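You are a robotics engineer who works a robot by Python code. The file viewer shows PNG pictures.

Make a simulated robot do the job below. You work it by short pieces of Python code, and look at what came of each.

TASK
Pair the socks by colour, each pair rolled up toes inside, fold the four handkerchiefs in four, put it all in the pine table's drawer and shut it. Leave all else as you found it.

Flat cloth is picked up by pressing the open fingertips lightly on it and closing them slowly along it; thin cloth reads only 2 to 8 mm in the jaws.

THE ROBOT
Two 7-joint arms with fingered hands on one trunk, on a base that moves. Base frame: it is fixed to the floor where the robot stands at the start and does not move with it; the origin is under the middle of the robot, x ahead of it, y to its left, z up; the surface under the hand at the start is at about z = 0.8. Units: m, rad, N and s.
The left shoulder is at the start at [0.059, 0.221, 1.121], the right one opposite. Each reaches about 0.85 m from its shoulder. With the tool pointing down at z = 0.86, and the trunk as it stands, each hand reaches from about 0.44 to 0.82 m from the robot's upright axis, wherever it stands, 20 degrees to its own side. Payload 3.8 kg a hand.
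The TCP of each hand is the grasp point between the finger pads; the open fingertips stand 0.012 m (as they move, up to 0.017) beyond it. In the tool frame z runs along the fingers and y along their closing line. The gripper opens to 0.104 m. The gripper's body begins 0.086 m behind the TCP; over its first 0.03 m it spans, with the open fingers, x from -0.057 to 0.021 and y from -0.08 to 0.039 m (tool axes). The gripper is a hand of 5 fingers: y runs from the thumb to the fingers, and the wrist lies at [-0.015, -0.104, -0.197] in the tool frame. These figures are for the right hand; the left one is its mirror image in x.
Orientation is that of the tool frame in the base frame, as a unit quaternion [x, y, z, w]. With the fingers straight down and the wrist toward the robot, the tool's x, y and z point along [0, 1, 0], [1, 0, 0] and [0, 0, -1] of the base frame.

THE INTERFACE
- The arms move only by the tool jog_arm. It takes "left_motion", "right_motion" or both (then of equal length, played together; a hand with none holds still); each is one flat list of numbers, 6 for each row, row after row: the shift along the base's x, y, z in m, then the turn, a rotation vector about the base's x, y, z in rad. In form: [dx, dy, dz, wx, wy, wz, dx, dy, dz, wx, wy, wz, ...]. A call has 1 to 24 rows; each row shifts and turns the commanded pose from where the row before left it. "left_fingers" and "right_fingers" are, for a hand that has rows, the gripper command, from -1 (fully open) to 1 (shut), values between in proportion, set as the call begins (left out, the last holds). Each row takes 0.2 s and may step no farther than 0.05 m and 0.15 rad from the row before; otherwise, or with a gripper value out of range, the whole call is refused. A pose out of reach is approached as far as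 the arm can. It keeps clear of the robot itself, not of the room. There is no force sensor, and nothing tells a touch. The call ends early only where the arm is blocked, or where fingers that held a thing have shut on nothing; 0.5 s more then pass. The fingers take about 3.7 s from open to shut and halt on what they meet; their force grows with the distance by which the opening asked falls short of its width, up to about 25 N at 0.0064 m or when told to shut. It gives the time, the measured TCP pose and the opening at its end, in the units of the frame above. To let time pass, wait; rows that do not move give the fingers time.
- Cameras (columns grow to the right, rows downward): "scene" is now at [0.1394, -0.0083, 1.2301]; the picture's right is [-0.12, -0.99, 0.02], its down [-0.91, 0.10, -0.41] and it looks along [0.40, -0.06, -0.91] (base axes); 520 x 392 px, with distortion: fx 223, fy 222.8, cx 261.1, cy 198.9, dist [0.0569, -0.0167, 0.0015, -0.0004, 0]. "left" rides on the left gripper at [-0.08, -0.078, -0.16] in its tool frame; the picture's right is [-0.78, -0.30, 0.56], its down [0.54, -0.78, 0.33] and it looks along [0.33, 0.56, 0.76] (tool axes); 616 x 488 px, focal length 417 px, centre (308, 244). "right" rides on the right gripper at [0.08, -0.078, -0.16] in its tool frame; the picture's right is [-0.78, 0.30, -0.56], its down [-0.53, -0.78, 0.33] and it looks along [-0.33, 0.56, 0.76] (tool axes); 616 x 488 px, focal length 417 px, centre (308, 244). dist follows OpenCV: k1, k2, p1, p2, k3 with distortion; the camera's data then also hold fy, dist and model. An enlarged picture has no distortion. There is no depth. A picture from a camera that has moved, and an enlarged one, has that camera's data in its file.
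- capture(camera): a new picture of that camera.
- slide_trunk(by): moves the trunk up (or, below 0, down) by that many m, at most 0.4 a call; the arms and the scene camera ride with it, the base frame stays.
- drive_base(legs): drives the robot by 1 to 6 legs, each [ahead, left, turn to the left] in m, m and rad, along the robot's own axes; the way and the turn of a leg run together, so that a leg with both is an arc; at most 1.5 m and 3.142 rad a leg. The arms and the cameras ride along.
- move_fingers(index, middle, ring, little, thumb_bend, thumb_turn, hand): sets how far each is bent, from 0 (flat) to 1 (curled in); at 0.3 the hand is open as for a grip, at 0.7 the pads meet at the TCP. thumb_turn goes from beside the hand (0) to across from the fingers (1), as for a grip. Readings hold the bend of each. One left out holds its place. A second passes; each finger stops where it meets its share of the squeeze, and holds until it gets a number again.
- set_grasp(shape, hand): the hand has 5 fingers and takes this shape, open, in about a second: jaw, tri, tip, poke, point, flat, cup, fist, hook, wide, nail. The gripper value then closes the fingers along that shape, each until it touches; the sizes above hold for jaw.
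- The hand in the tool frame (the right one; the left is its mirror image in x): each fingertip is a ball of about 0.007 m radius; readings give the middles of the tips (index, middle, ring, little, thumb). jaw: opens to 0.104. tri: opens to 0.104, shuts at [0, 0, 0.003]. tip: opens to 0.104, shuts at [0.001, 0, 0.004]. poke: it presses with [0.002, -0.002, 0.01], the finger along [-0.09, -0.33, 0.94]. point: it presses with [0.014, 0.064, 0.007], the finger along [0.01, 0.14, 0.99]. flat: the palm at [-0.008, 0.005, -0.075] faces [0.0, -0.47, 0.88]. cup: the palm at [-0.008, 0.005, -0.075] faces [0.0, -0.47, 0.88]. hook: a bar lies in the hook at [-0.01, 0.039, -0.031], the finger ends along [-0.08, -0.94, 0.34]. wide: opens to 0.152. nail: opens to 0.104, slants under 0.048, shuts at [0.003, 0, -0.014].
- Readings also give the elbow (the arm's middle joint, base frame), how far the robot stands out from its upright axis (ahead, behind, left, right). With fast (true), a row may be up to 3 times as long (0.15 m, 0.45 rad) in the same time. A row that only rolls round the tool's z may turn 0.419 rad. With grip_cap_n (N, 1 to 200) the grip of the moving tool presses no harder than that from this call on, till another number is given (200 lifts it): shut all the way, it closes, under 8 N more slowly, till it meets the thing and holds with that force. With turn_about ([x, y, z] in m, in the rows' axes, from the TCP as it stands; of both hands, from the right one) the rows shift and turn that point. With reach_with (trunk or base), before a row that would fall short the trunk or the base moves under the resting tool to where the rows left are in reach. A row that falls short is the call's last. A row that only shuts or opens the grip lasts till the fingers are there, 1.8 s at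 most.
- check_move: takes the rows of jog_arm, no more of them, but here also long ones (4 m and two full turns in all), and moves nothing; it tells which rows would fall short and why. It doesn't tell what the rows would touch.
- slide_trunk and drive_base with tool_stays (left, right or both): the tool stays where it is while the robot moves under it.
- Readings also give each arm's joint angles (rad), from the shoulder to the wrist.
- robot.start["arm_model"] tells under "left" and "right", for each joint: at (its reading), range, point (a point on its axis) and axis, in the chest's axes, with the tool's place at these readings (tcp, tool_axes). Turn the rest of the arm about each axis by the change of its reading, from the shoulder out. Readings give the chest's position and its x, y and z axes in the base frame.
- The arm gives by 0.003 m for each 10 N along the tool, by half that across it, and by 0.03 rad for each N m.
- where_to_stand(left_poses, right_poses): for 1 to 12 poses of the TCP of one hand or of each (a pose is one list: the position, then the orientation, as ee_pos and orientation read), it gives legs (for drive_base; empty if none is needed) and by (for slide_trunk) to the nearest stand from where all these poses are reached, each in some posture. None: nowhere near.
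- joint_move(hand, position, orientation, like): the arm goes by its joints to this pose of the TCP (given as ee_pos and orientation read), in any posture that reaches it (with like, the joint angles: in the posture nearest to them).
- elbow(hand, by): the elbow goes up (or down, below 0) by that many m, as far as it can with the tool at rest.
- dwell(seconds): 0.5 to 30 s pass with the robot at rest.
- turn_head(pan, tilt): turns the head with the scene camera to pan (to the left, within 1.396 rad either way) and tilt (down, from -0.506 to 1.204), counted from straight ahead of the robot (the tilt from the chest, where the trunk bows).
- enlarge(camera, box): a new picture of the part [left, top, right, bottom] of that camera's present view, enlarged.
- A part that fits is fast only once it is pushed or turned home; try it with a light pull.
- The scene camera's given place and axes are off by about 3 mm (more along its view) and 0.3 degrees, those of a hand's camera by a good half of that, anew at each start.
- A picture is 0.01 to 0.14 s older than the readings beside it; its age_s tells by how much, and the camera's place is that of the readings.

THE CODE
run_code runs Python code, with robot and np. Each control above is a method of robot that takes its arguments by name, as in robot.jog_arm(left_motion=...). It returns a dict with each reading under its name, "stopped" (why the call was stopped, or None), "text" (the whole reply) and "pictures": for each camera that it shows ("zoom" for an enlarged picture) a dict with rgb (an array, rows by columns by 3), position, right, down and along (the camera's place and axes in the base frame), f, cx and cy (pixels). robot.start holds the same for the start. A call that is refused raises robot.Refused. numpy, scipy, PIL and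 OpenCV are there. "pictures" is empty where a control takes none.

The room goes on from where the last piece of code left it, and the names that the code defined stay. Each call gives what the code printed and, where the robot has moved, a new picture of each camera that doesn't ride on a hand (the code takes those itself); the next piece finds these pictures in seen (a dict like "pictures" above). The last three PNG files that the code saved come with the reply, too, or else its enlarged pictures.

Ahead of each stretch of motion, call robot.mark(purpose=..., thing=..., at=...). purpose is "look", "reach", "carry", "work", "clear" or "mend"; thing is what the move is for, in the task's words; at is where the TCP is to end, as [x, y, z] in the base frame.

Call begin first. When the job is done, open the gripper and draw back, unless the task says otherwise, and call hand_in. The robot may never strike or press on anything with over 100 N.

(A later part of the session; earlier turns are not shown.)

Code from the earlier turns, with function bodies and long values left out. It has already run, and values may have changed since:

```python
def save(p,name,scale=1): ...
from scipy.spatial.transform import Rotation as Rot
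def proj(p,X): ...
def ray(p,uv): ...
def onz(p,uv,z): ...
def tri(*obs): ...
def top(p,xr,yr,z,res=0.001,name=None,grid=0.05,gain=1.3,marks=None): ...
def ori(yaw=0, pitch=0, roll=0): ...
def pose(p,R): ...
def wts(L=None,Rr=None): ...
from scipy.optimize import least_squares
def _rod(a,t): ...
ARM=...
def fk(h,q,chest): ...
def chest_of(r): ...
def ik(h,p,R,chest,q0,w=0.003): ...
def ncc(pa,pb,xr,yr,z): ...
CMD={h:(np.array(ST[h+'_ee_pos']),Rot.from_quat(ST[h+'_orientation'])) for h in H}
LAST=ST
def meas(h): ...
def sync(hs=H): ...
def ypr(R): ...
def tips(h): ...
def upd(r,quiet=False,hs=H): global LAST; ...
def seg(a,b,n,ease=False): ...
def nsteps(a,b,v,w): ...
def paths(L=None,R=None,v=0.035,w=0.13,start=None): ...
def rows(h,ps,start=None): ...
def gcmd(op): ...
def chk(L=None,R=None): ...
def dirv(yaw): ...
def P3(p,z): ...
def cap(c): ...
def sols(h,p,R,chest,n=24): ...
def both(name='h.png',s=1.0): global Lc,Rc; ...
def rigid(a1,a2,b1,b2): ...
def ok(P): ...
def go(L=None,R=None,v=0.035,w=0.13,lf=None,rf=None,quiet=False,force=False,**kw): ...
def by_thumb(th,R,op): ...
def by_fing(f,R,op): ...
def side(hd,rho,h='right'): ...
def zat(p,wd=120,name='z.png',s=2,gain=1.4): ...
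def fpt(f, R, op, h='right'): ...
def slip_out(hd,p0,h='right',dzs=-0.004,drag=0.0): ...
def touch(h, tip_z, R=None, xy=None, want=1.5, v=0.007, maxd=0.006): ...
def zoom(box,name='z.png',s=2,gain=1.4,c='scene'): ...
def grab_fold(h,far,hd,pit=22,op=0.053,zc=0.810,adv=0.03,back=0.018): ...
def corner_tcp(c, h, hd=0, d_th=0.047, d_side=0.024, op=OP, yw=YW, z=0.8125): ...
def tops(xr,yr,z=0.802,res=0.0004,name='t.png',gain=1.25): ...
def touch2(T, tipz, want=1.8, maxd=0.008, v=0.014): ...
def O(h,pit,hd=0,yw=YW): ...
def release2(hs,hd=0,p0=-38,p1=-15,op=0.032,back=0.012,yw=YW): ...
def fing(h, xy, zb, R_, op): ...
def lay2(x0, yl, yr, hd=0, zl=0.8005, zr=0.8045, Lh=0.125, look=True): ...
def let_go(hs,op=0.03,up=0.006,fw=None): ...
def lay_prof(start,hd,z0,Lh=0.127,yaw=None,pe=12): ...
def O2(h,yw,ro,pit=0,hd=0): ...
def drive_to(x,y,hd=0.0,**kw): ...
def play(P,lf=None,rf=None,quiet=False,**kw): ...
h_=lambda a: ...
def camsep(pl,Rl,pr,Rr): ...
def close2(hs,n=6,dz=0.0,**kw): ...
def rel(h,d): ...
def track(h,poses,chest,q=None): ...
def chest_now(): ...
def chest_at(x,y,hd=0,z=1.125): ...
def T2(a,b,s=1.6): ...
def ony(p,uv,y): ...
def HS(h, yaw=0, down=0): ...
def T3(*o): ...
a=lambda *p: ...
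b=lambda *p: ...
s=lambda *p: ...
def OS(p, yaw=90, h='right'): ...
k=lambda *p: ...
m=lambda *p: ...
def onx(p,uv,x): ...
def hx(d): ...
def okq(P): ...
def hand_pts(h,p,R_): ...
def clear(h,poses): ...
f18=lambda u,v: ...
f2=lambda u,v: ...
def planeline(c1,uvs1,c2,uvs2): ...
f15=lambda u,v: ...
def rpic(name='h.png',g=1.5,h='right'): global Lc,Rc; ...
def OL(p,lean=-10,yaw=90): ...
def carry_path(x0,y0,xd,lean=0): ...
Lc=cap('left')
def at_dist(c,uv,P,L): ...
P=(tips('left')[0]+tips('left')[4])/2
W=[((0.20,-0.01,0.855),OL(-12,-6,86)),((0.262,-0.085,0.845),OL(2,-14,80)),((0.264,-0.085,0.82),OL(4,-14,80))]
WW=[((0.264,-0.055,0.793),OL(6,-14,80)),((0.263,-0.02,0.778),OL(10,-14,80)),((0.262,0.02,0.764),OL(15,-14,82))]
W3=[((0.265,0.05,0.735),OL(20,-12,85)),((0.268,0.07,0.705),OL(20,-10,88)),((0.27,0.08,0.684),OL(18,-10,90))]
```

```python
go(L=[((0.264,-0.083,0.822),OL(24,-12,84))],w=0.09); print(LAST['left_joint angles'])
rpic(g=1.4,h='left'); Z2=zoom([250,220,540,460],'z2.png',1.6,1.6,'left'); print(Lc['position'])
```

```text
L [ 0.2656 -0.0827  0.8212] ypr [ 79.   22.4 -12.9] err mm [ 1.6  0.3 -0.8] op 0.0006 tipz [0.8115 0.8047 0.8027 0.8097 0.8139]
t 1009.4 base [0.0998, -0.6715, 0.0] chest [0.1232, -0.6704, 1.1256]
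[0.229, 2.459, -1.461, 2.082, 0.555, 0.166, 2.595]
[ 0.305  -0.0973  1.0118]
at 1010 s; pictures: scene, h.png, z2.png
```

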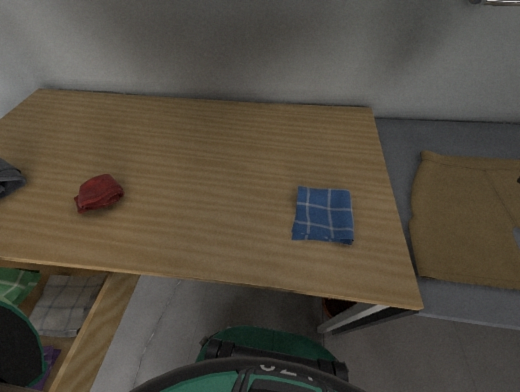

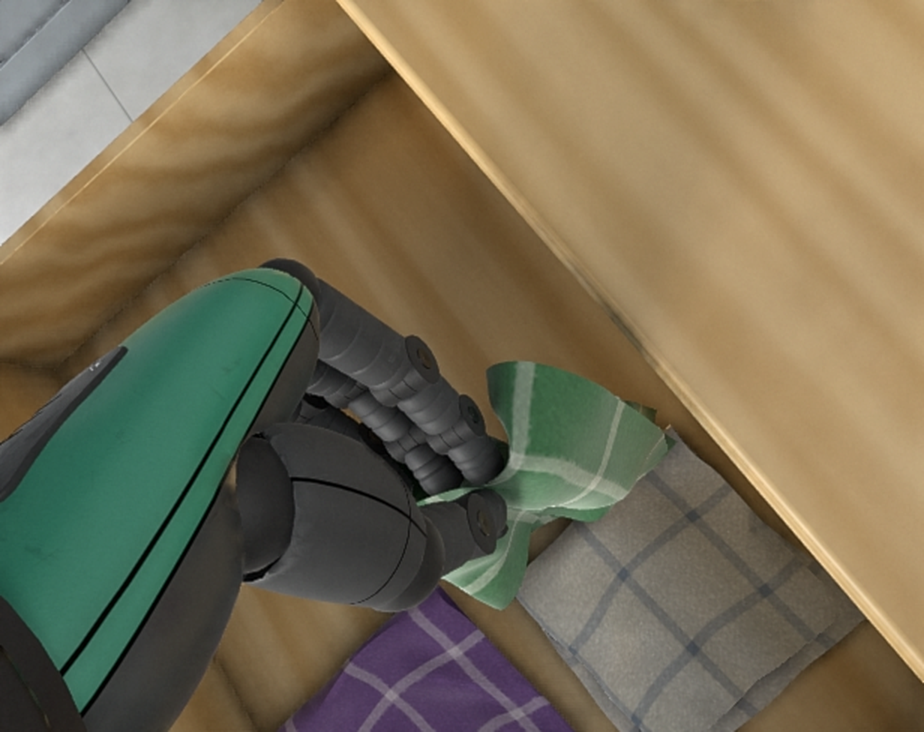

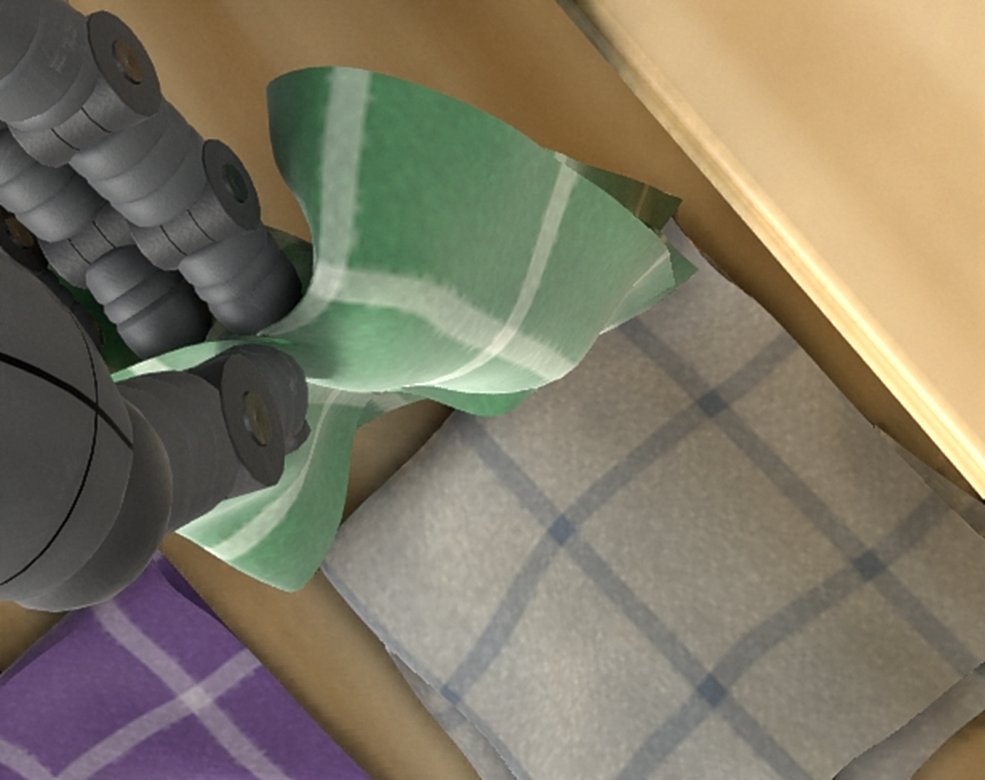

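```python
Z2=zoom([400,250,470,320],'z2.png',1.5,1.9,'left'); Z1=zoom([0,245,80,320],'z.png',2,1.8)
```

```text
at 1012 s; pictures: z2.png, z.png
```

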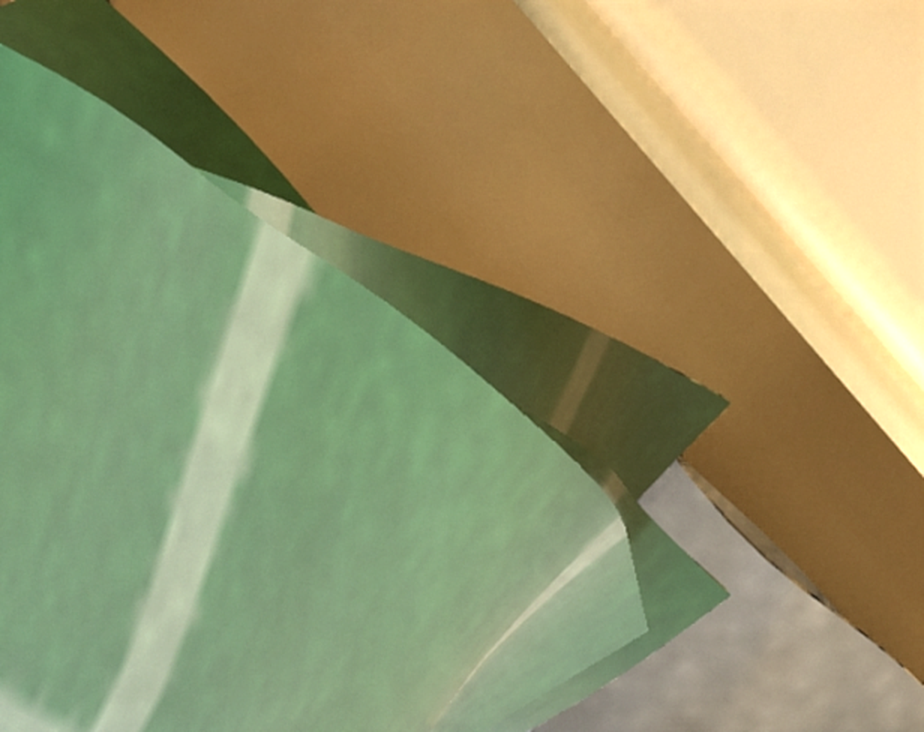

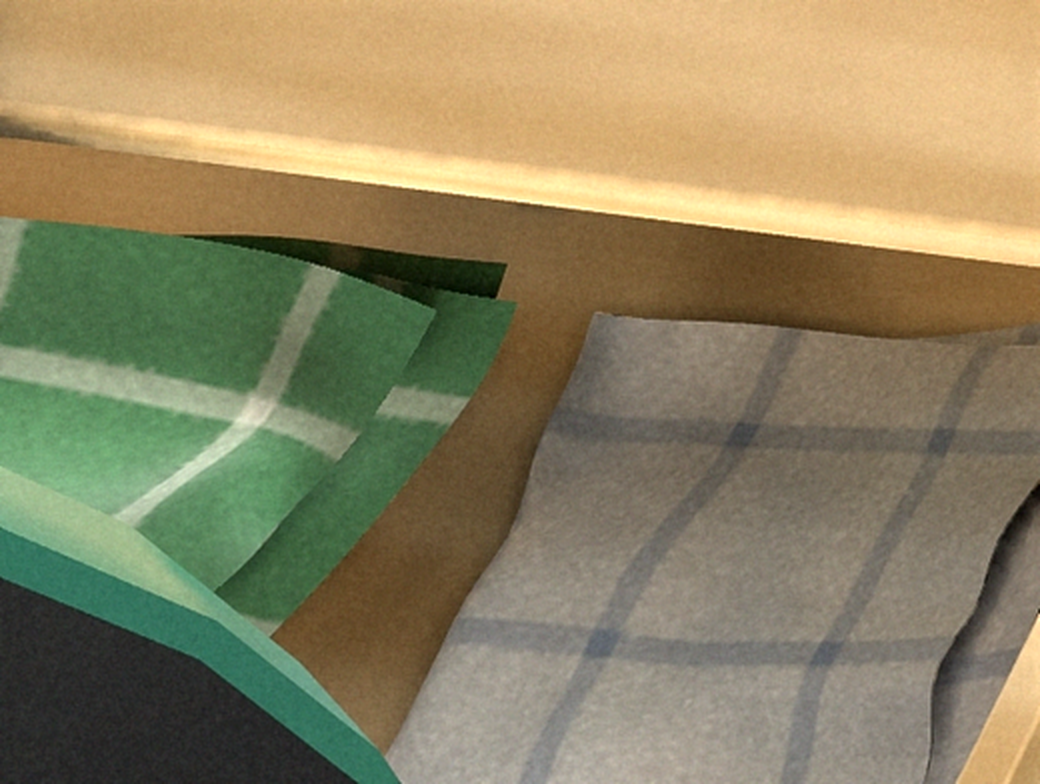

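```python
def comb(y,p0=22):
    return [((0.25,-0.075,0.90),OL(24,-8,75)),((0.16,-0.04,0.95),ori(40,p0)),((0.05,y,0.955),ori(8,p0)),((-0.025,y,0.935),ori(0,p0)),((-0.025,y,0.86),ori(0,p0)),((0.025,y,0.825),ori(0,28)),((0.075,y,0.795),ori(0,32)),((0.125,y,0.748),ori(0,35)),((0.16,y,0.71),ori(0,35)),((0.18,y,0.684),ori(0,33)),((0.205,y,0.70),ori(0,25)),((0.2,y,0.85),ori(0,10))]
W=comb(-0.015); o,t=okq({'left':W}); print(o,t[:400]); print(clear('left',W)); track('left',W,chest_now()); print(LAST['left_elbow'])
print('from 15 cm back'); track('left',W,chest_at(-0.05,-0.67),q=np.array([1.2,1.6,-1.0,1.9,1.3,-1.5,0.5]))
```

```text
False left hand would fall short: row 1, 2, 3, 4 (row 1: joint 2, 7 at its end (1 is at the shoulder); short by 0.041 m and 0.087 rad; another posture of the arm reaches the last pose; with reach_with the robot looks for a place from which the rows are in reach)
left fingertips at the last pose, as now bent (base frame): [[0.206, -0.02, 0.846], [0.211, -0.003, 0.843], [0.215, 0.014, 0.847], [0.221, 0.02
[('top', 0.097), ('front', 0.175), ('front', 0.154), ('front', 0.134), ('front', 0.062), ('front', 0.02), ('front', 0.02), ('front', 0.047), ('top', 0.074), ('top', 0.058), ('top', 0.043), ('top', 0.111)]
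[ 0.25  -0.075  0.9  ] [ 0.35  2.54 -1.48  1.92 -0.04  0.49  2.97] err 0.0326 elbow [ 0.125 -0.259  1.339]
[ 0.16 -0.04  0.95] [-1.12  2.54 -1.74  1.88  1.61  1.58  1.33] err 0.0027 elbow [ 0.376 -0.259  1.184]
[ 0.05  -0.015  0.955] [-1.03  2.18 -1.86  1.63  1.53  1.75  0.68] err 0.0 elbow [ 0.294 -0.194  1.178]
[-0.025 -0.015  0.935] [-1.01  1.95 -1.9   1.49  1.54  1.79  0.46] err 0.0 elbow [ 0.236 -0.168  1.159]
[-0.025 -0.015  0.86 ] [-0.98  1.93 -1.72  1.49  1.52  1.57  0.44] err 0.0 elbow [ 0.228 -0.165  1.153]
[ 0.025 -0.015  0.825] [-1.02  2.1  -1.53  1.6   1.47  1.34  0.51] err 0.0 elbow [ 0.275 -0.182  1.162]
[ 0.075 -0.015  0.795] [-1.07  2.22 -1.36  1.65  1.45  1.17  0.62] err 0.0 elbow [ 0.31  -0.199  1.162]
[ 0.125 -0.015  0.748] [-1.12  2.28 -1.17  1.61  1.41  0.98  0.75] err 0.0 elbow [ 0.328 -0.209  1.154]
[ 0.16  -0.015  0.71 ] [-1.12  2.25 -1.02  1.54  1.34  0.85  0.85] err 0.0 elbow [ 0.325 -0.206  1.149]
[ 0.18  -0.015  0.684] [-1.12  2.2  -0.92  1.48  1.3   0.78  0.87] err 0.0 elbow [ 0.314 -0.199  1.143]
[ 0.205 -0.015  0.7  ] [-1.    2.19 -1.    1.52  1.38  0.86  0.77] err 0.0 elbow [ 0.307 -0.197  1.161]
[ 0.2   -0.015  0.85 ] [-0.72  2.35 -1.5   1.7   1.46  1.34  0.66] err 0.0 elbow [ 0.308 -0.221  1.232]
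[0.1541, -0.2421, 1.3271]
from 15 cm back
[ 0.25  -0.075  0.9  ] [ 1.35  2.13 -1.36  1.9   1.54 -1.15  1.16] err 0.0001 elbow [-0.108 -0.185  1.174]
[ 0.16 -0.04  0.95] [ 1.45  2.29 -1.32  1.82  1.69 -1.29  0.27] err 0.0001 elbow [-0.152 -0.209  1.174]
[ 0.05  -0.015  0.955] [ 1.63  2.46 -1.4   1.72  1.82 -1.43 -0.59] err 0.0001 elbow [-0.199 -0.243  1.148]
[-0.025 -0.015  0.935] [ 2.29  2.54 -1.4   1.7   1.37 -1.93 -0.89] err 0.0004 elbow [-0.185 -0.259  1.007]
[-0.025 -0.015  0.86 ] [ 2.56  2.54 -1.54  1.59  1.11 -1.98 -1.02] err 0.0186 elbow [-0.145 -0.258  0.956]
[ 0.025 -0.015  0.825] [ 2.39  2.54 -1.76  1.7   1.19 -1.72 -0.83] err 0.0002 elbow [-0.166 -0.259  0.979]
[ 0.075 -0.015  0.795] [ 2.45  2.42 -1.94  1.64  1.12 -1.66 -0.71] err 0.0 elbow [-0.137 -0.235  0.98 ]
[ 0.125 -0.015  0.748] [ 2.57  2.3  -2.19  1.5   1.08 -1.56 -0.63] err 0.0 elbow [-0.097 -0.214  0.977]
[ 0.16  -0.015  0.71 ] [ 2.72  2.24 -2.39  1.37  1.06 -1.47 -0.61] err 0.0 elbow [-0.066 -0.207  0.97 ]
[ 0.18  -0.015  0.684] [ 2.82  2.23 -2.5   1.29  1.05 -1.39 -0.62] err 0.0 elbow [-0.05  -0.208  0.962]
[ 0.205 -0.015  0.7  ] [ 2.81  2.27 -2.42  1.34  1.09 -1.36 -0.65] err 0.0 elbow [-0.055 -0.213  0.955]
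[ 0.2   -0.015  0.85 ] [ 2.74  2.36 -1.95  1.63  1.21 -1.6  -0.66] err 0.0 elbow [-0.084 -0.224  0.954]
at 1012 s; pictures: scene
```

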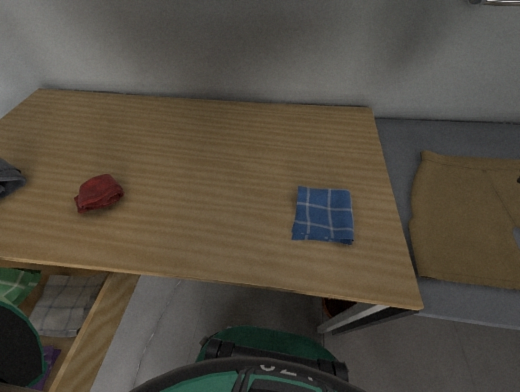

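```python
robot.mark(purpose='mend',thing='green handkerchief',at=[0.18,-0.015,0.684])
# which way is the natural posture, and is it joined to this one with the tool at rest?
p,R_=meas('left'); ch=chest_now(); q=np.array(LAST['left_joint angles'])
for q1 in (0.5,0.8,1.1,1.4,1.7,2.0):
    q0=q.copy(); q0[0]=q1
    m=ARM['left'];Rm=R_.as_matrix()
    def f(x):
        P_,Q_,_=fk('left',x,ch); return np.r_[P_-p,0.2*Rot.from_matrix(Q_@Rm.T).as_rotvec(),0.3*(x[0]-q1),0.001*(x-q)]
    q=least_squares(f,q0,bounds=(m['rng'][:,0],m['rng'][:,1])).x; print(q.round(2),fk('left',q,ch)[2][3].round(3))
r=robot.elbow(hand='left',by=-0.05); upd(r); print(LAST['left_joint angles'],LAST['left_elbow'])
```

```text
[ 0.49  2.44 -1.59  2.08  0.    0.14  3.  ] [ 0.099 -0.239  1.313]
[ 0.77  2.45 -1.76  2.06 -0.17  0.16  3.  ] [ 0.043 -0.24   1.287]
[ 1.04  2.48 -1.91  2.01 -0.34  0.22  3.  ] [-0.007 -0.248  1.249]
[ 1.32  2.53 -2.02  1.93 -0.54  0.35  3.  ] [-0.047 -0.26   1.199]
[ 1.61  2.57 -2.06  1.79 -0.74  0.56  3.  ] [-0.068 -0.268  1.137]
[ 1.91  2.57 -2.02  1.6  -0.99  0.87  3.  ] [-0.063 -0.268  1.069]
L [ 0.2652 -0.0821  0.8211] ypr [ 79.3  22.2 -13. ] err mm [ 1.2  0.9 -0.9] op 0.0006 tipz [0.8115 0.8046 0.8025 0.8096 0.8138]
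R [ 0.5043 -1.0115  0.9605] ypr [-5.3 -0.3  0.2] err mm [ 0.7  0.  -0.5] op 0.0531 tipz [0.9496 0.9496 0.953  0.9652 0.9505]
t 1013.4 base [0.0998, -0.6715, 0.0] chest [0.1225, -0.6708, 1.1258]
[-0.447, 2.56, -1.321, 2.082, 1.546, 0.616, 1.936] [0.3009, -0.265, 1.301]
at 1013 s; pictures: scene
```

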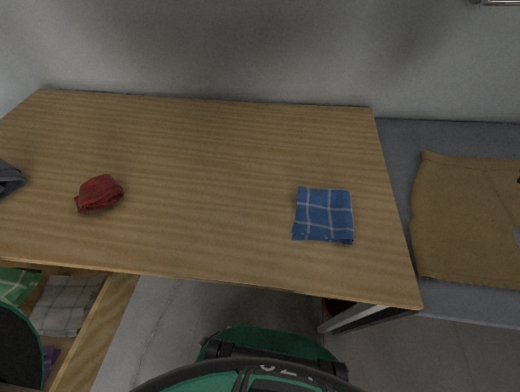

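```python
W=comb(-0.015); o,t=okq({'left':W}); print(o,t[:300])
for yw0 in (10,20,30):
    y=-0.015
    W=[((0.23,-0.06,0.86),OL(24,-6,62)),((0.16,-0.04,0.93),ori(40,20)),((0.05,y,0.945),ori(yw0,18)),((-0.025,y,0.925),ori(yw0*0.3,18))]+comb(y)[4:]
    o,t=okq({'left':W}); print(yw0,o,t[:200] if not o else '')
ch=chest_now(); q0=np.array(LAST['left_joint angles'])
qg,e=ik('left',np.array([0.27,-0.12,0.97]),ori(50,25),ch,np.array([1.6,2.07,-1.24,1.98,1.73,-1.4,0.9])); print(qg.round(2),e)
for s_ in np.linspace(0,1,9):
    q=q0+(qg-q0)*s_; p,Rm,pts=fk('left',q,ch); print(round(s_,2),p.round(3),np.round(ypr(Rot.from_matrix(Rm))),pts[3].round(2),clear('left',[(p,Rot.from_matrix(Rm))]))
```

```text
False left hand would fall short: row 1, 2, 3, 4 (row 1: joint 2 at its end (1 is at the shoulder); short by 0.046 m and 0.105 rad; another posture of the arm reaches the last pose; with reach_with the robot looks for a place from which the rows are in reach)
left fingertips at the last pose, as now bent 
10 False left hand would fall short: row 2, 3, 4 (row 2: joint 2 at its end (1 is at the shoulder); short by 0.087 m and 0.332 rad; another posture of the arm reaches the last pose; with reach_with the robot l
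20 False left hand would fall short: row 2, 3, 4 (row 2: joint 2 at its end (1 is at the shoulder); short by 0.087 m and 0.332 rad; another posture of the arm reaches the last pose; with reach_with the robot l
30 False left hand would fall short: row 2, 3, 4 (row 2: joint 2 at its end (1 is at the shoulder); short by 0.087 m and 0.332 rad; another posture of the arm reaches the last pose; with reach_with the robot l
[ 1.6   2.49 -1.3   2.14  1.66 -1.48  0.55] 3.184583724786188e-05
0.0 [ 0.265 -0.082  0.821] [ 79.  22. -13.] [ 0.3  -0.27  1.3 ] [('top', 0.04)]
0.12 [ 0.282 -0.063  0.832] [ 77.  16. -11.] [ 0.25 -0.26  1.33] [('top', 0.028)]
0.25 [ 0.293 -0.051  0.847] [75. 12. -8.] [ 0.19 -0.26  1.34] [('top', 0.034)]
0.38 [ 0.3   -0.046  0.864] [74. 10. -4.] [ 0.14 -0.26  1.34] [('top', 0.05)]
0.5 [ 0.303 -0.05   0.883] [72. 11. -2.] [ 0.08 -0.26  1.33] [('top', 0.067)]
0.62 [ 0.301 -0.06   0.903] [70. 13.  1.] [ 0.03 -0.25  1.3 ] [('top', 0.085)]
0.75 [ 0.295 -0.077  0.924] [65. 17.  2.] [-0.01 -0.25  1.26] [('top', 0.105)]
0.88 [ 0.285 -0.098  0.947] [59. 21.  2.] [-0.03 -0.25  1.21] [('top', 0.127)]
1.0 [ 0.27 -0.12  0.97] [50. 25.  0.] [-0.05 -0.25  1.16] [('top', 0.151)]
at 1013 s; pictures: scene
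```

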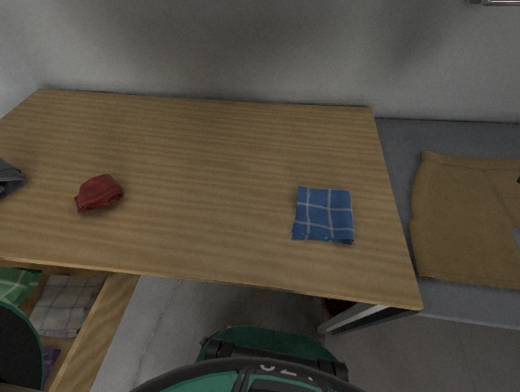

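```python
for g,Rg in [((0.2,-0.03,0.95),ori(60,20)),((0.22,-0.05,0.95),ori(50,22)),((0.23,-0.08,0.955),ori(45,22))]:
    qg,e=ik('left',np.array(g),Rg,ch,np.array([1.6,2.3,-1.3,1.98,1.73,-1.4,0.7])); 
    P_=[fk('left',q0+(qg-q0)*s_,ch) for s_ in np.linspace(0,1,9)]
    print(g,qg.round(2),round(e,4),'xmax',max(p[0][0] for p in P_).round(3),min(clear('left',[(p[0],Rot.from_matrix(p[1]))])[0][1] for p in P_))
for st in ((-0.12,-0.62),(-0.18,-0.58),(-0.2,-0.52)):
    print(st); track('left',comb(-0.015)[3:],chest_at(*st),q=np.array([1.4,1.8,-1.2,1.9,1.5,-1.5,0.2]))
```

```text
(0.2, -0.03, 0.95) [ 2.06  2.54 -1.44  1.92  1.31 -1.68  0.36] 0.0004 xmax 0.296 0.036
(0.22, -0.05, 0.95) [ 1.75  2.54 -1.42  1.96  1.55 -1.47  0.29] 0.0001 xmax 0.291 0.034
(0.23, -0.08, 0.955) [ 1.95  2.54 -1.43  2.06  1.47 -1.63  0.28] 0.0003 xmax 0.291 0.033
(-0.12, -0.62)
[-0.025 -0.015  0.935] [ 2.21  2.54 -1.49  1.93  1.48 -1.82 -0.62] err 0.0007 elbow [-0.262 -0.208  1.021]
[-0.025 -0.015  0.86 ] [ 1.28  2.54 -1.65  1.93  2.03 -0.94 -0.78] err 0.0015 elbow [-0.262 -0.208  1.216]
[ 0.025 -0.015  0.825] [ 1.19  2.31 -1.61  1.88  1.91 -0.9  -0.56] err 0.0 elbow [-0.21  -0.163  1.21 ]
[ 0.075 -0.015  0.795] [ 1.13  2.09 -1.56  1.77  1.83 -0.93 -0.4 ] err 0.0 elbow [-0.159 -0.131  1.187]
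[ 0.125 -0.015  0.748] [ 1.11  1.84 -1.55  1.59  1.76 -0.94 -0.31] err 0.0 elbow [-0.101 -0.11   1.149]
[ 0.16  -0.015  0.71 ] [ 1.1   1.67 -1.57  1.44  1.76 -0.91 -0.3 ] err 0.0 elbow [-0.062 -0.105  1.119]
[ 0.18  -0.015  0.684] [ 1.08  1.59 -1.59  1.35  1.79 -0.85 -0.32] err 0.0 elbow [-0.042 -0.106  1.103]
[ 0.205 -0.015  0.7  ] [ 1.1   1.64 -1.58  1.4   1.84 -0.74 -0.35] err 0.0 elbow [-0.054 -0.105  1.113]
[ 0.2   -0.015  0.85 ] [ 1.25  2.04 -1.45  1.74  1.95 -0.78 -0.43] err 0.0 elbow [-0.153 -0.125  1.172]
(-0.18, -0.58)
[-0.025 -0.015  0.935] [ 1.7   2.49 -1.44  2.07  1.75 -1.4  -0.42] err 0.0001 elbow [-0.335 -0.158  1.131]
[-0.025 -0.015  0.86 ] [ 1.72  2.49 -1.68  2.07  1.64 -1.22 -0.44] err 0.0 elbow [-0.335 -0.157  1.12 ]
[ 0.025 -0.015  0.825] [ 1.69  2.23 -1.75  1.97  1.55 -1.2  -0.27] err 0.0 elbow [-0.277 -0.11   1.121]
[ 0.075 -0.015  0.795] [ 1.68  1.99 -1.82  1.82  1.53 -1.18 -0.17] err 0.0 elbow [-0.213 -0.08   1.117]
[ 0.125 -0.015  0.748] [ 1.64  1.72 -1.91  1.6   1.58 -1.09 -0.13] err 0.0 elbow [-0.138 -0.066  1.11 ]
[ 0.16  -0.015  0.71 ] [ 1.58  1.54 -1.96  1.42  1.66 -0.99 -0.14] err 0.0 elbow [-0.086 -0.068  1.101]
[ 0.18  -0.015  0.684] [ 1.52  1.44 -1.98  1.32  1.73 -0.88 -0.17] err 0.0 elbow [-0.062 -0.072  1.093]
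[ 0.205 -0.015  0.7  ] [ 1.55  1.5  -1.95  1.38  1.72 -0.79 -0.17] err 0.0 elbow [-0.076 -0.069  1.098]
[ 0.2   -0.015  0.85 ] [ 1.67  1.89 -1.68  1.76  1.64 -0.93 -0.16] err 0.0 elbow [-0.185 -0.072  1.12 ]
(-0.2, -0.52)
[-0.025 -0.015  0.935] [ 1.68  2.51 -1.42  2.28  1.74 -1.37 -0.24] err 0.0001 elbow [-0.36  -0.104  1.136]
[-0.025 -0.015  0.86 ] [ 1.68  2.5  -1.67  2.28  1.58 -1.17 -0.24] err 0.0 elbow [-0.358 -0.101  1.13 ]
[ 0.025 -0.015  0.825] [ 1.65  2.21 -1.74  2.15  1.49 -1.18 -0.06] err 0.0 elbow [-0.291 -0.046  1.128]
[ 0.075 -0.015  0.795] [ 1.63  1.95 -1.79  1.98  1.47 -1.17  0.04] err 0.0 elbow [-0.221 -0.016  1.121]
[ 0.125 -0.015  0.748] [ 1.59  1.68 -1.86  1.75  1.5  -1.1   0.08] err 0.0 elbow [-0.145 -0.005  1.11 ]
[ 0.16  -0.015  0.71 ] [ 1.53  1.5  -1.9   1.57  1.55 -1.    0.07] err 0.0 elbow [-0.096 -0.009  1.099]
[ 0.18  -0.015  0.684] [ 1.49  1.41 -1.91  1.47  1.59 -0.9   0.06] err 0.0 elbow [-0.073 -0.015  1.09 ]
[ 0.205 -0.015  0.7  ] [ 1.51  1.47 -1.89  1.53  1.55 -0.81  0.08] err 0.0 elbow [-0.086 -0.011  1.096]
[ 0.2   -0.015  0.85 ] [ 1.65  1.85 -1.66  1.91  1.5  -0.92  0.08] err 0.0 elbow [-0.193 -0.01   1.121]
at 1013 s; pictures: none, as the robot has not moved
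```

```python
go(L=[((0.225,-0.06,0.86),OL(22,-6,65))],v=0.02,w=0.1)
ch=chest_now(); q0=np.array(LAST['left_joint angles']); print(q0)
g,Rg=(0.26,-0.09,0.965),ori(42,22)
qg,e=ik('left',np.array(g),Rg,ch,np.array([1.6,2.3,-1.3,1.98,1.73,-1.4,0.5]))
P_=[fk('left',q0+(qg-q0)*s_,ch) for s_ in np.linspace(0,1,9)]
cl=[clear('left',[(p[0],Rot.from_matrix(p[1]))])[0][1] for p in P_]; print(qg.round(2),e,[p[0].round(3).tolist() for p in P_],cl)
if min(cl)>0.05:
    r=robot.joint_move(hand='left',position=list(g),orientation=Rg.as_quat().tolist(),like=qg.tolist()); upd(r,True); sync(['left']); upd(r); print(LAST['left_joint angles'],LAST['left_elbow'],LAST['left_bend'])
rpic(g=1.4,h='left')
```

```text
L [ 0.227  -0.0587  0.8583] ypr [63.1 19.3 -5.7] err mm [ 2.   1.3 -1.7] op 0.0006 tipz [0.8481 0.8434 0.8436 0.853  0.8505]
t 1014.8 base [0.0998, -0.6715, 0.0] chest [0.1233, -0.6705, 1.1254]
[ 0.082  2.56  -1.506  2.03   0.77   0.367  2.079]
[ 1.61  2.51 -1.34  2.07  1.66 -1.4   0.32] 1.743076666444667e-05 [[0.227, -0.059, 0.859], [0.255, -0.022, 0.87], [0.271, 0.005, 0.886], [0.276, 0.02, 0.903], [0.275, 0.021, 0.916], [0.272, 0.008, 0.926], [0.268, -0.018, 0.935], [0.265, -0.052, 0.948], [0.26, -0.09, 0.965]] [0.084, 0.072, 0.08, 0.095, 0.107, 0.115, 0.122, 0.132, 0.149]
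Traceback (most recent call last):
  File "code383", line 9, in <module>
    r=robot.joint_move(hand='left',position=list(g),orientation=Rg.as_quat().tolist(),like=qg.tolist()); upd(r,True); sync(['left']); upd(r); print(LAST['left_joint angles'],LAST['left_elbow'],LAST['left_bend'])
Refused: it found no way there; nothing moved
at 1015 s; pictures: scene
```

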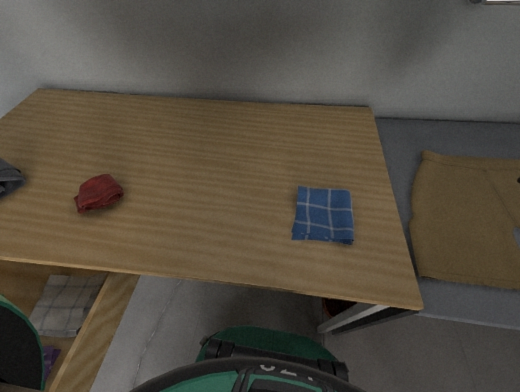

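```python
tail=[((0.48,-0.36,1.0),ori(5,30)),((0.529,-0.58,0.99),ori(-50,30)),((0.529,-0.79,0.85),ori(-90,2))]
for g,Rg,qs in [((0.26,-0.09,0.965),ori(42,22),[1.6,2.3,-1.3,1.98,1.73,-1.4,0.5]),((0.34,-0.10,0.965),ori(42,22),[1.5,2.1,-1.24,1.98,1.73,-1.4,0.5]),((0.40,-0.14,0.97),ori(35,22),[1.4,1.8,-1.1,1.98,1.6,-1.4,0.6])]:
    qg,e=ik('left',np.array(g),Rg,ch,np.array(qs))
    P_=[fk('left',q0+(qg-q0)*s_,ch) for s_ in np.linspace(0,1,9)[1:]]
    W=[(p[0],Rot.from_matrix(p[1])) for p in P_]
    print(g,qg.round(2),[w_[0].round(2).tolist() for w_ in W]); o,t=okq({'left':W+tail}); print(o,'' if o else t[:250])
```

```text
(0.26, -0.09, 0.965) [ 1.61  2.51 -1.34  2.07  1.66 -1.4   0.32] [[0.25, -0.02, 0.87], [0.27, 0.01, 0.89], [0.28, 0.02, 0.9], [0.28, 0.02, 0.92], [0.27, 0.01, 0.93], [0.27, -0.02, 0.94], [0.27, -0.05, 0.95], [0.26, -0.09, 0.97]]
True 
(0.34, -0.1, 0.965) [ 1.5   2.28 -1.26  2.01  1.64 -1.38  0.51] [[0.26, -0.03, 0.86], [0.28, -0.0, 0.87], [0.3, 0.01, 0.87], [0.31, 0.01, 0.88], [0.32, -0.01, 0.9], [0.33, -0.03, 0.91], [0.34, -0.06, 0.94], [0.34, -0.1, 0.97]]
False left hand would fall short: row 11 (row 11: joint 1, 2 at its end (1 is at the shoulder); short by 0.155 m and 0.506 rad; another posture of the arm reaches the last pose; with reach_with the robot looks for a place from which the rows are in reach)

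(0.4, -0.14, 0.97) [ 1.44  2.1  -1.16  2.02  1.63 -1.41  0.58] [[0.26, -0.03, 0.85], [0.29, -0.02, 0.85], [0.32, -0.01, 0.85], [0.35, -0.02, 0.86], [0.37, -0.04, 0.88], [0.39, -0.07, 0.9], [0.4, -0.1, 0.93], [0.4, -0.14, 0.97]]
False left hand would fall short: row 11 (row 11: joint 1, 2 at its end (1 is at the shoulder); short by 0.155 m and 0.506 rad; another posture of the arm reaches the last pose; with reach_with the robot looks for a place from which the rows are in reach)
at 1015 s; pictures: scene
```

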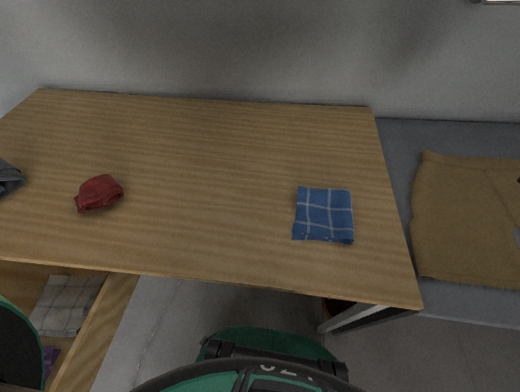

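```python
g,Rg=(0.26,-0.09,0.965),ori(42,22)
qg,e=ik('left',np.array(g),Rg,ch,np.array([1.6,2.3,-1.3,1.98,1.73,-1.4,0.5]))
P_=[fk('left',q0+(qg-q0)*s_,ch) for s_ in np.linspace(0,1,9)[1:]]
W=[(p[0],Rot.from_matrix(p[1])) for p in P_]
go(L=W,v=0.049,w=0.148); print(LAST['left_joint angles'],LAST['left_elbow'],LAST['left_bend'])
rpic(g=1.4,h='left')
```

```text
L [ 0.2616 -0.0897  0.9641] ypr [41.9 21.8 -0.1] err mm [ 1.6  0.3 -0.9] op 0.0006 tipz [0.9531 0.9498 0.9514 0.9618 0.9567]
t 1018.0 base [0.0998, -0.6715, 0.0] chest [0.1225, -0.6707, 1.126]
[1.342, 2.562, -1.297, 2.07, 1.813, -1.196, 0.284] [-0.046, -0.2657, 1.2159] [0.71, 0.68, 0.65, 0.63, 0.68, 1.0]
at 1018 s; pictures: scene, h.png
```

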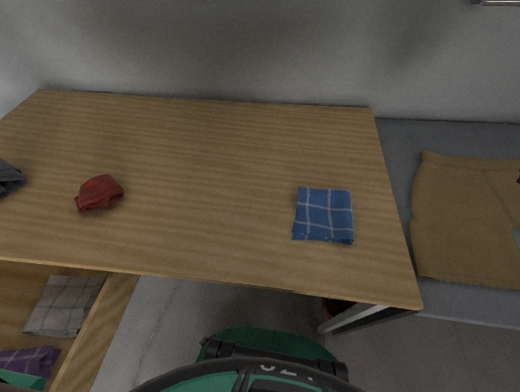

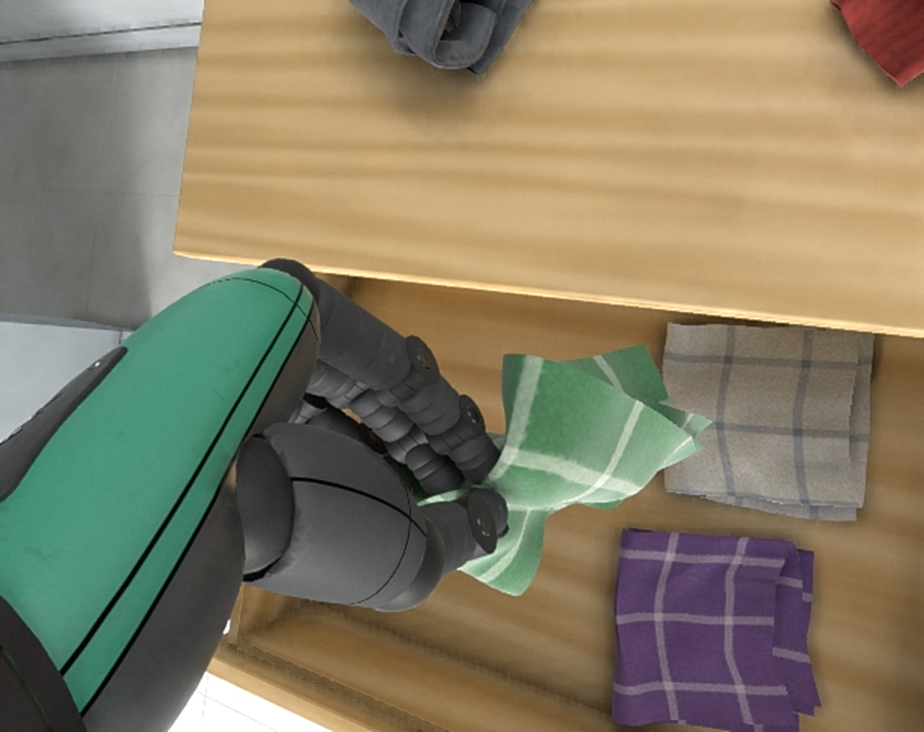

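```python
robot.mark(purpose='carry',thing='green handkerchief',at=[0.18,-0.015,0.684])
drive_to(-0.205,-0.575)
W=comb(-0.015)[3:]; o,t=okq({'left':W}); print(o,'' if o else t[:250])
rpic(g=1.3,h='left')
```

```text
L [-0.044   0.0069  0.9641] ypr [42.3 21.8 -0.2] err mm [0. 0. 0.] op 0.0006 tipz [0.9531 0.9498 0.9514 0.9618 0.9567]
R [ 0.2017 -0.9147  0.9612] ypr [-5.2 -0.4  0.3] err mm [0. 0. 0.] op 0.0531 tipz [0.9503 0.9503 0.9536 0.9659 0.9511]
t 1020.8 base [-0.2004, -0.577, 0.004] chest [-0.1815, -0.575, 1.1261]
True
at 1021 s; pictures: scene, h.png
```

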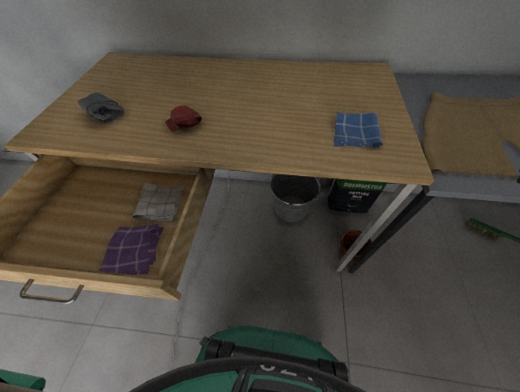

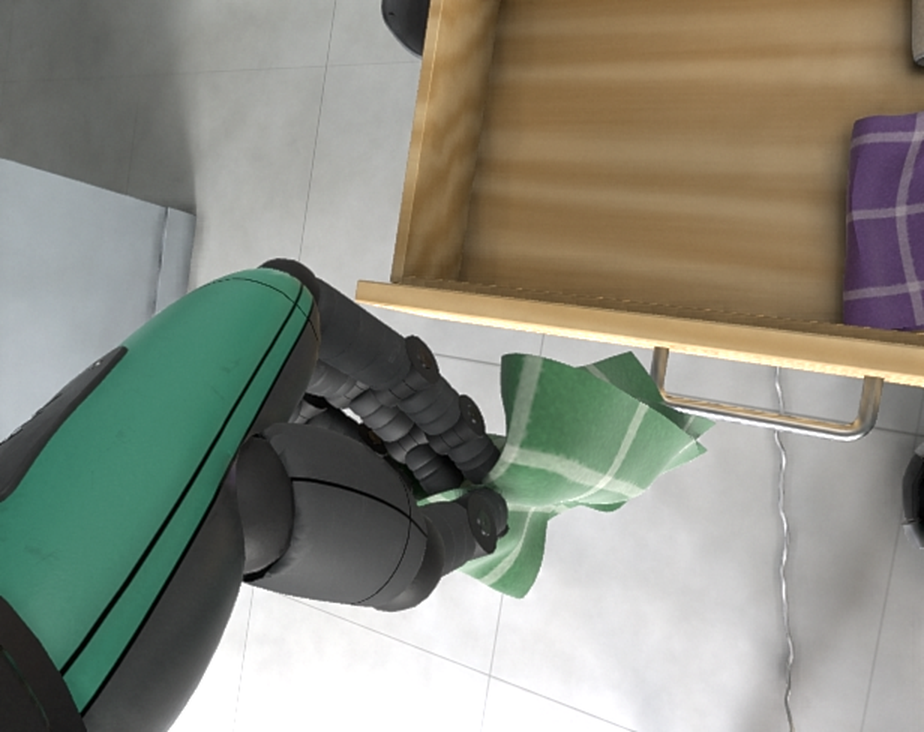

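```python
for nm,uv,z_ in [('panel outer top',(357,300),0.782),('panel outer top',(920,385),0.782),('panel inner top',(360,282),0.782),('purple fold',(850,130),0.675),('purple fold',(843,310),0.675),('floor left',(462,280),0.665)]:
    print(nm,onz(Lc,f15(*uv),z_).round(3))
r=robot.turn_head(pan=0.7,tilt=0.8); upd(r,True)
y=-0.018
W=[((-0.028,y,0.92),ori(8,22)),((-0.025,y,0.868),ori(0,24)),((0.025,y,0.828),ori(0,28)),((0.075,y,0.797),ori(0,32)),((0.11,y,0.765),ori(0,35))]
print(clear('left',W))
go(L=W,v=[0.025,0.025,0.018,0.018,0.016],w=0.12)
rpic(g=1.3,h='left'); z=zat([0.08,-0.02,0.75],110,'z.png',2,1.5)
```

```text
panel outer top [0.01  0.181 0.782]
panel outer top [ 0.012 -0.14   0.782]
panel inner top [0.023 0.181 0.782]
purple fold [ 0.17  -0.098  0.675]
purple fold [ 0.055 -0.114  0.675]
floor left [0.044 0.161 0.665]
[('front', 0.12), ('front', 0.069), ('front', 0.023), ('front', 0.022), ('front', 0.032)]
L [ 0.1116 -0.0186  0.7654] ypr [ 0.  35.2  0. ] err mm [ 1.6 -0.6  0.4] op 0.0006 tipz [0.7537 0.7495 0.7499 0.7583 0.7603]
t 1028.5 base [-0.2, -0.5771, 0.004] chest [-0.1798, -0.5751, 1.1263]
at 1029 s; pictures: scene, h.png, z.png
```

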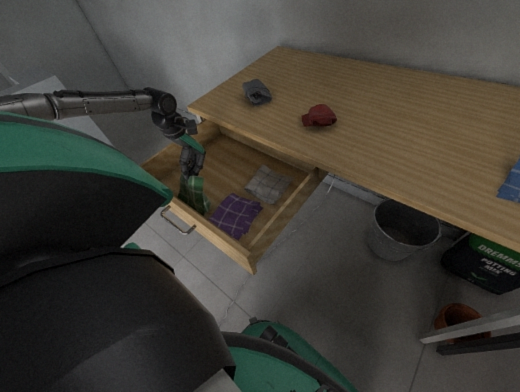

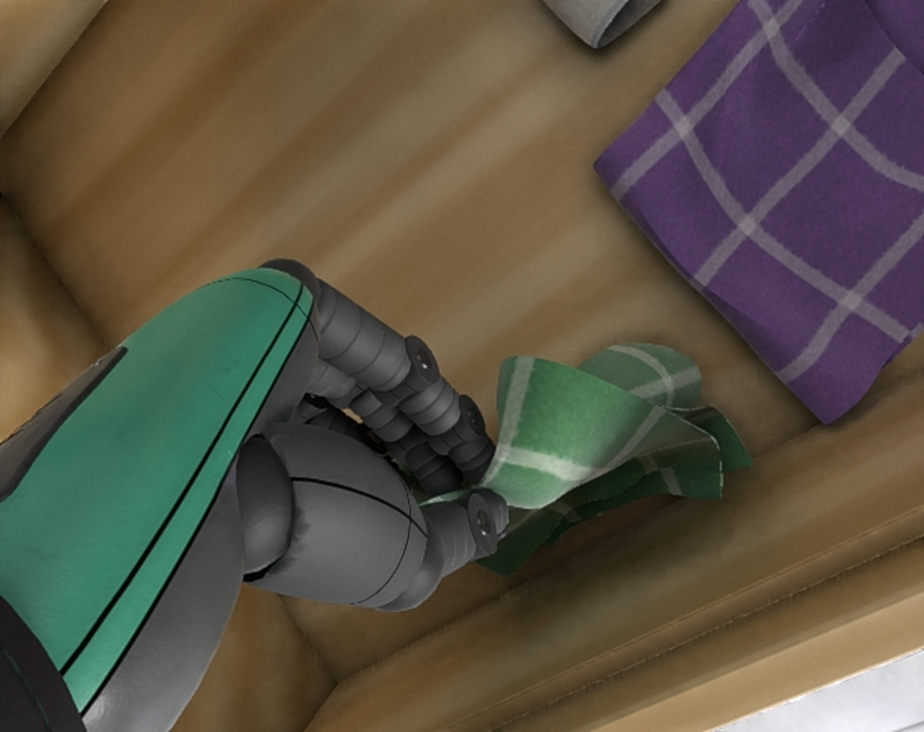

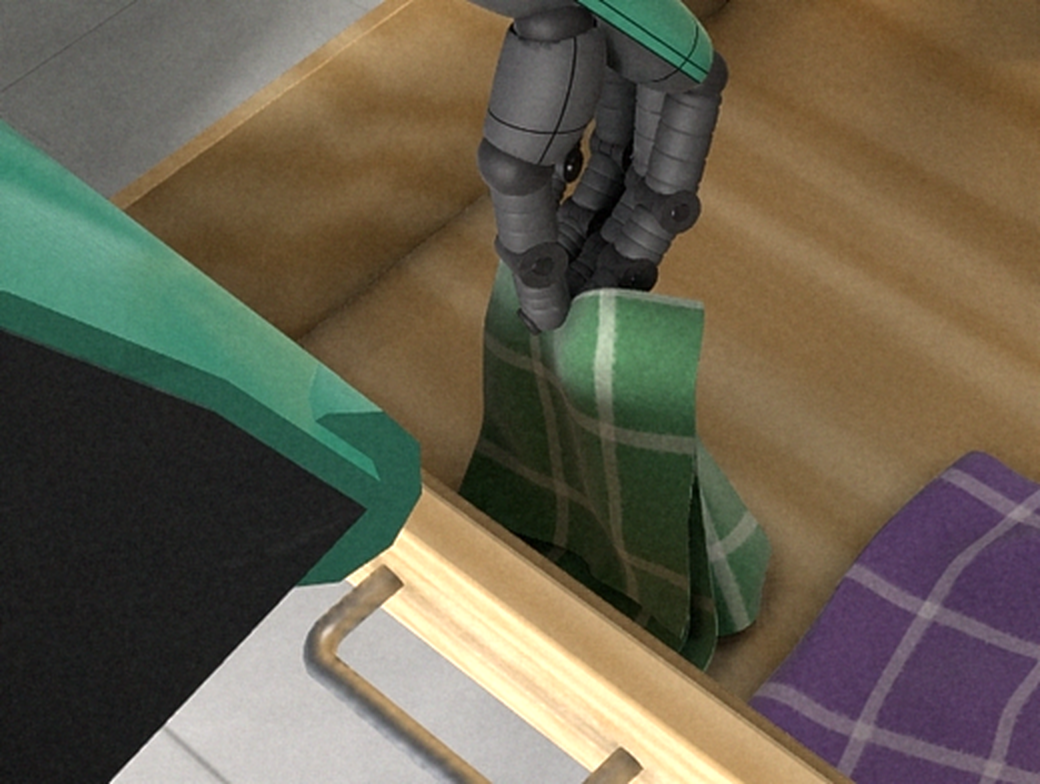

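```python
W=[((0.145,y,0.733),ori(0,36)),((0.172,y,0.703),ori(0,36)),((0.187,y,0.685),ori(0,35))]
print(clear('left',W))
go(L=W,v=0.013)
rpic(g=1.4,h='left'); z=zat([0.12,-0.02,0.69],100,'z.png',2,1.6)
```

```text
[('front', 0.067), ('top', 0.06), ('top', 0.05)]
L [ 0.1885 -0.0185  0.6847] ypr [-0.1 35.2  0.2] err mm [ 1.5 -0.5 -0.3] op 0.0006 tipz [0.673  0.6688 0.6693 0.6777 0.6796]
t 1031.7 base [-0.2, -0.5771, 0.004] chest [-0.1796, -0.575, 1.1262]
at 1032 s; pictures: scene, h.png, z.png
```

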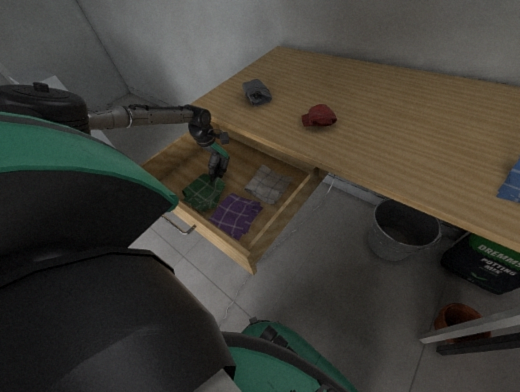

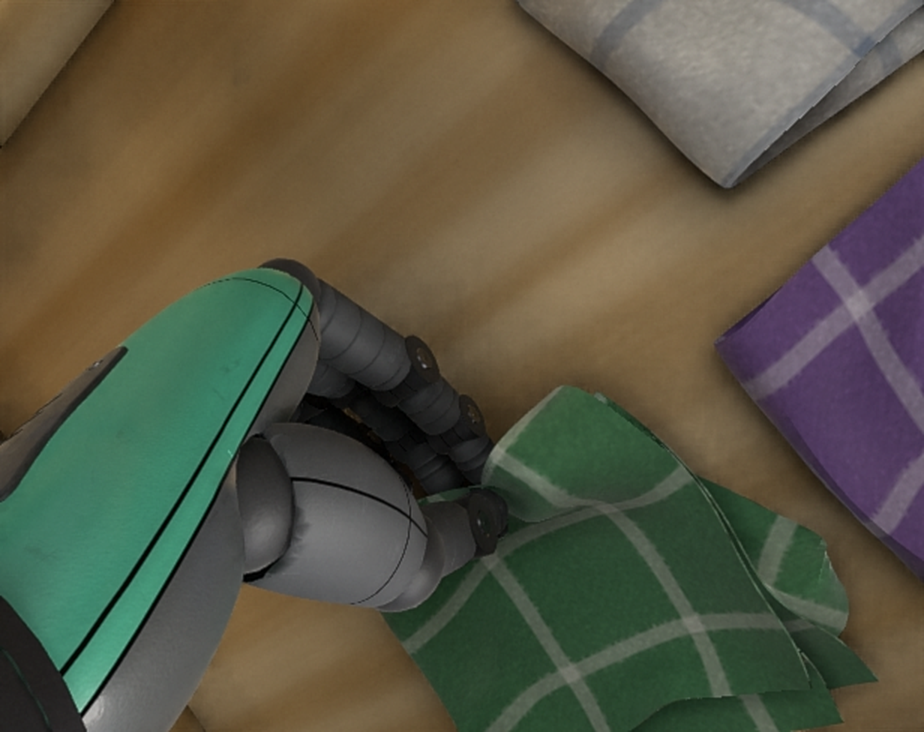

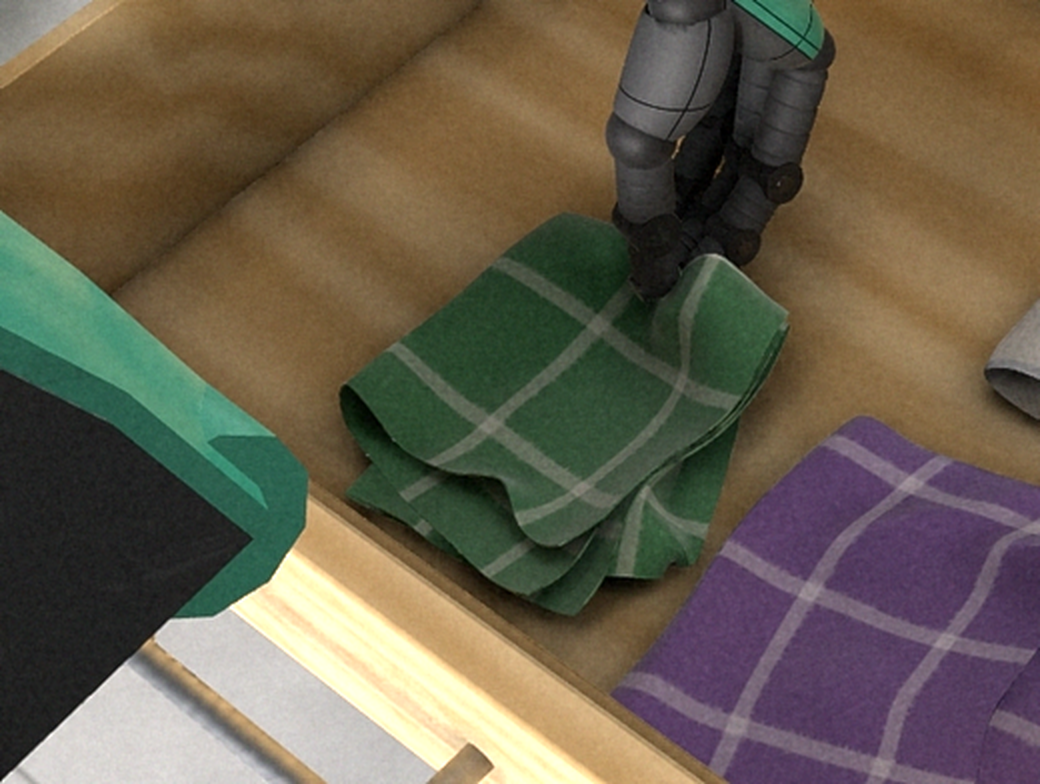

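```python
robot.mark(purpose='clear',thing='green handkerchief',at=[0.19,-0.03,0.78])
p,R_=CMD['left']
play({'left':[(p+[0,0,z_],R_) for z_ in (0.003,0.007,0.010,0.011,0.011)]},lf=gcmd(0.028),quiet=True)
print(LAST['left_opening'],tips('left')[:,2]-0.007)
W=[((0.212,y,0.70),ori(0,31)),((0.218,y,0.73),ori(0,22)),((0.17,-0.03,0.775),ori(0,12))]
print(clear('left',W))
go(L=W,v=[0.012,0.02,0.025])
rpic(g=1.4,h='left'); z=zat([0.12,-0.03,0.68],80,'z.png',2,1.7); top(Lc,(0.02,0.24),(-0.14,0.09),0.67,0.0003,'t.png',gain=1.7)
```

```text
0.0284 [0.6738 0.6744 0.6772 0.6861 0.6988]
[('top', 0.027), ('top', 0.041), ('front', 0.091)]
L [ 0.1715 -0.0309  0.7753] ypr [-0.2 12.2  0.3] err mm [ 1.5 -0.9  0.3] op 0.0284 tipz [0.76   0.7602 0.764  0.7756 0.7693]
t 1034.9 base [-0.2001, -0.5771, 0.004] chest [-0.1799, -0.5752, 1.126]
at 1035 s; pictures: scene, h.png, z.png, t.png
```

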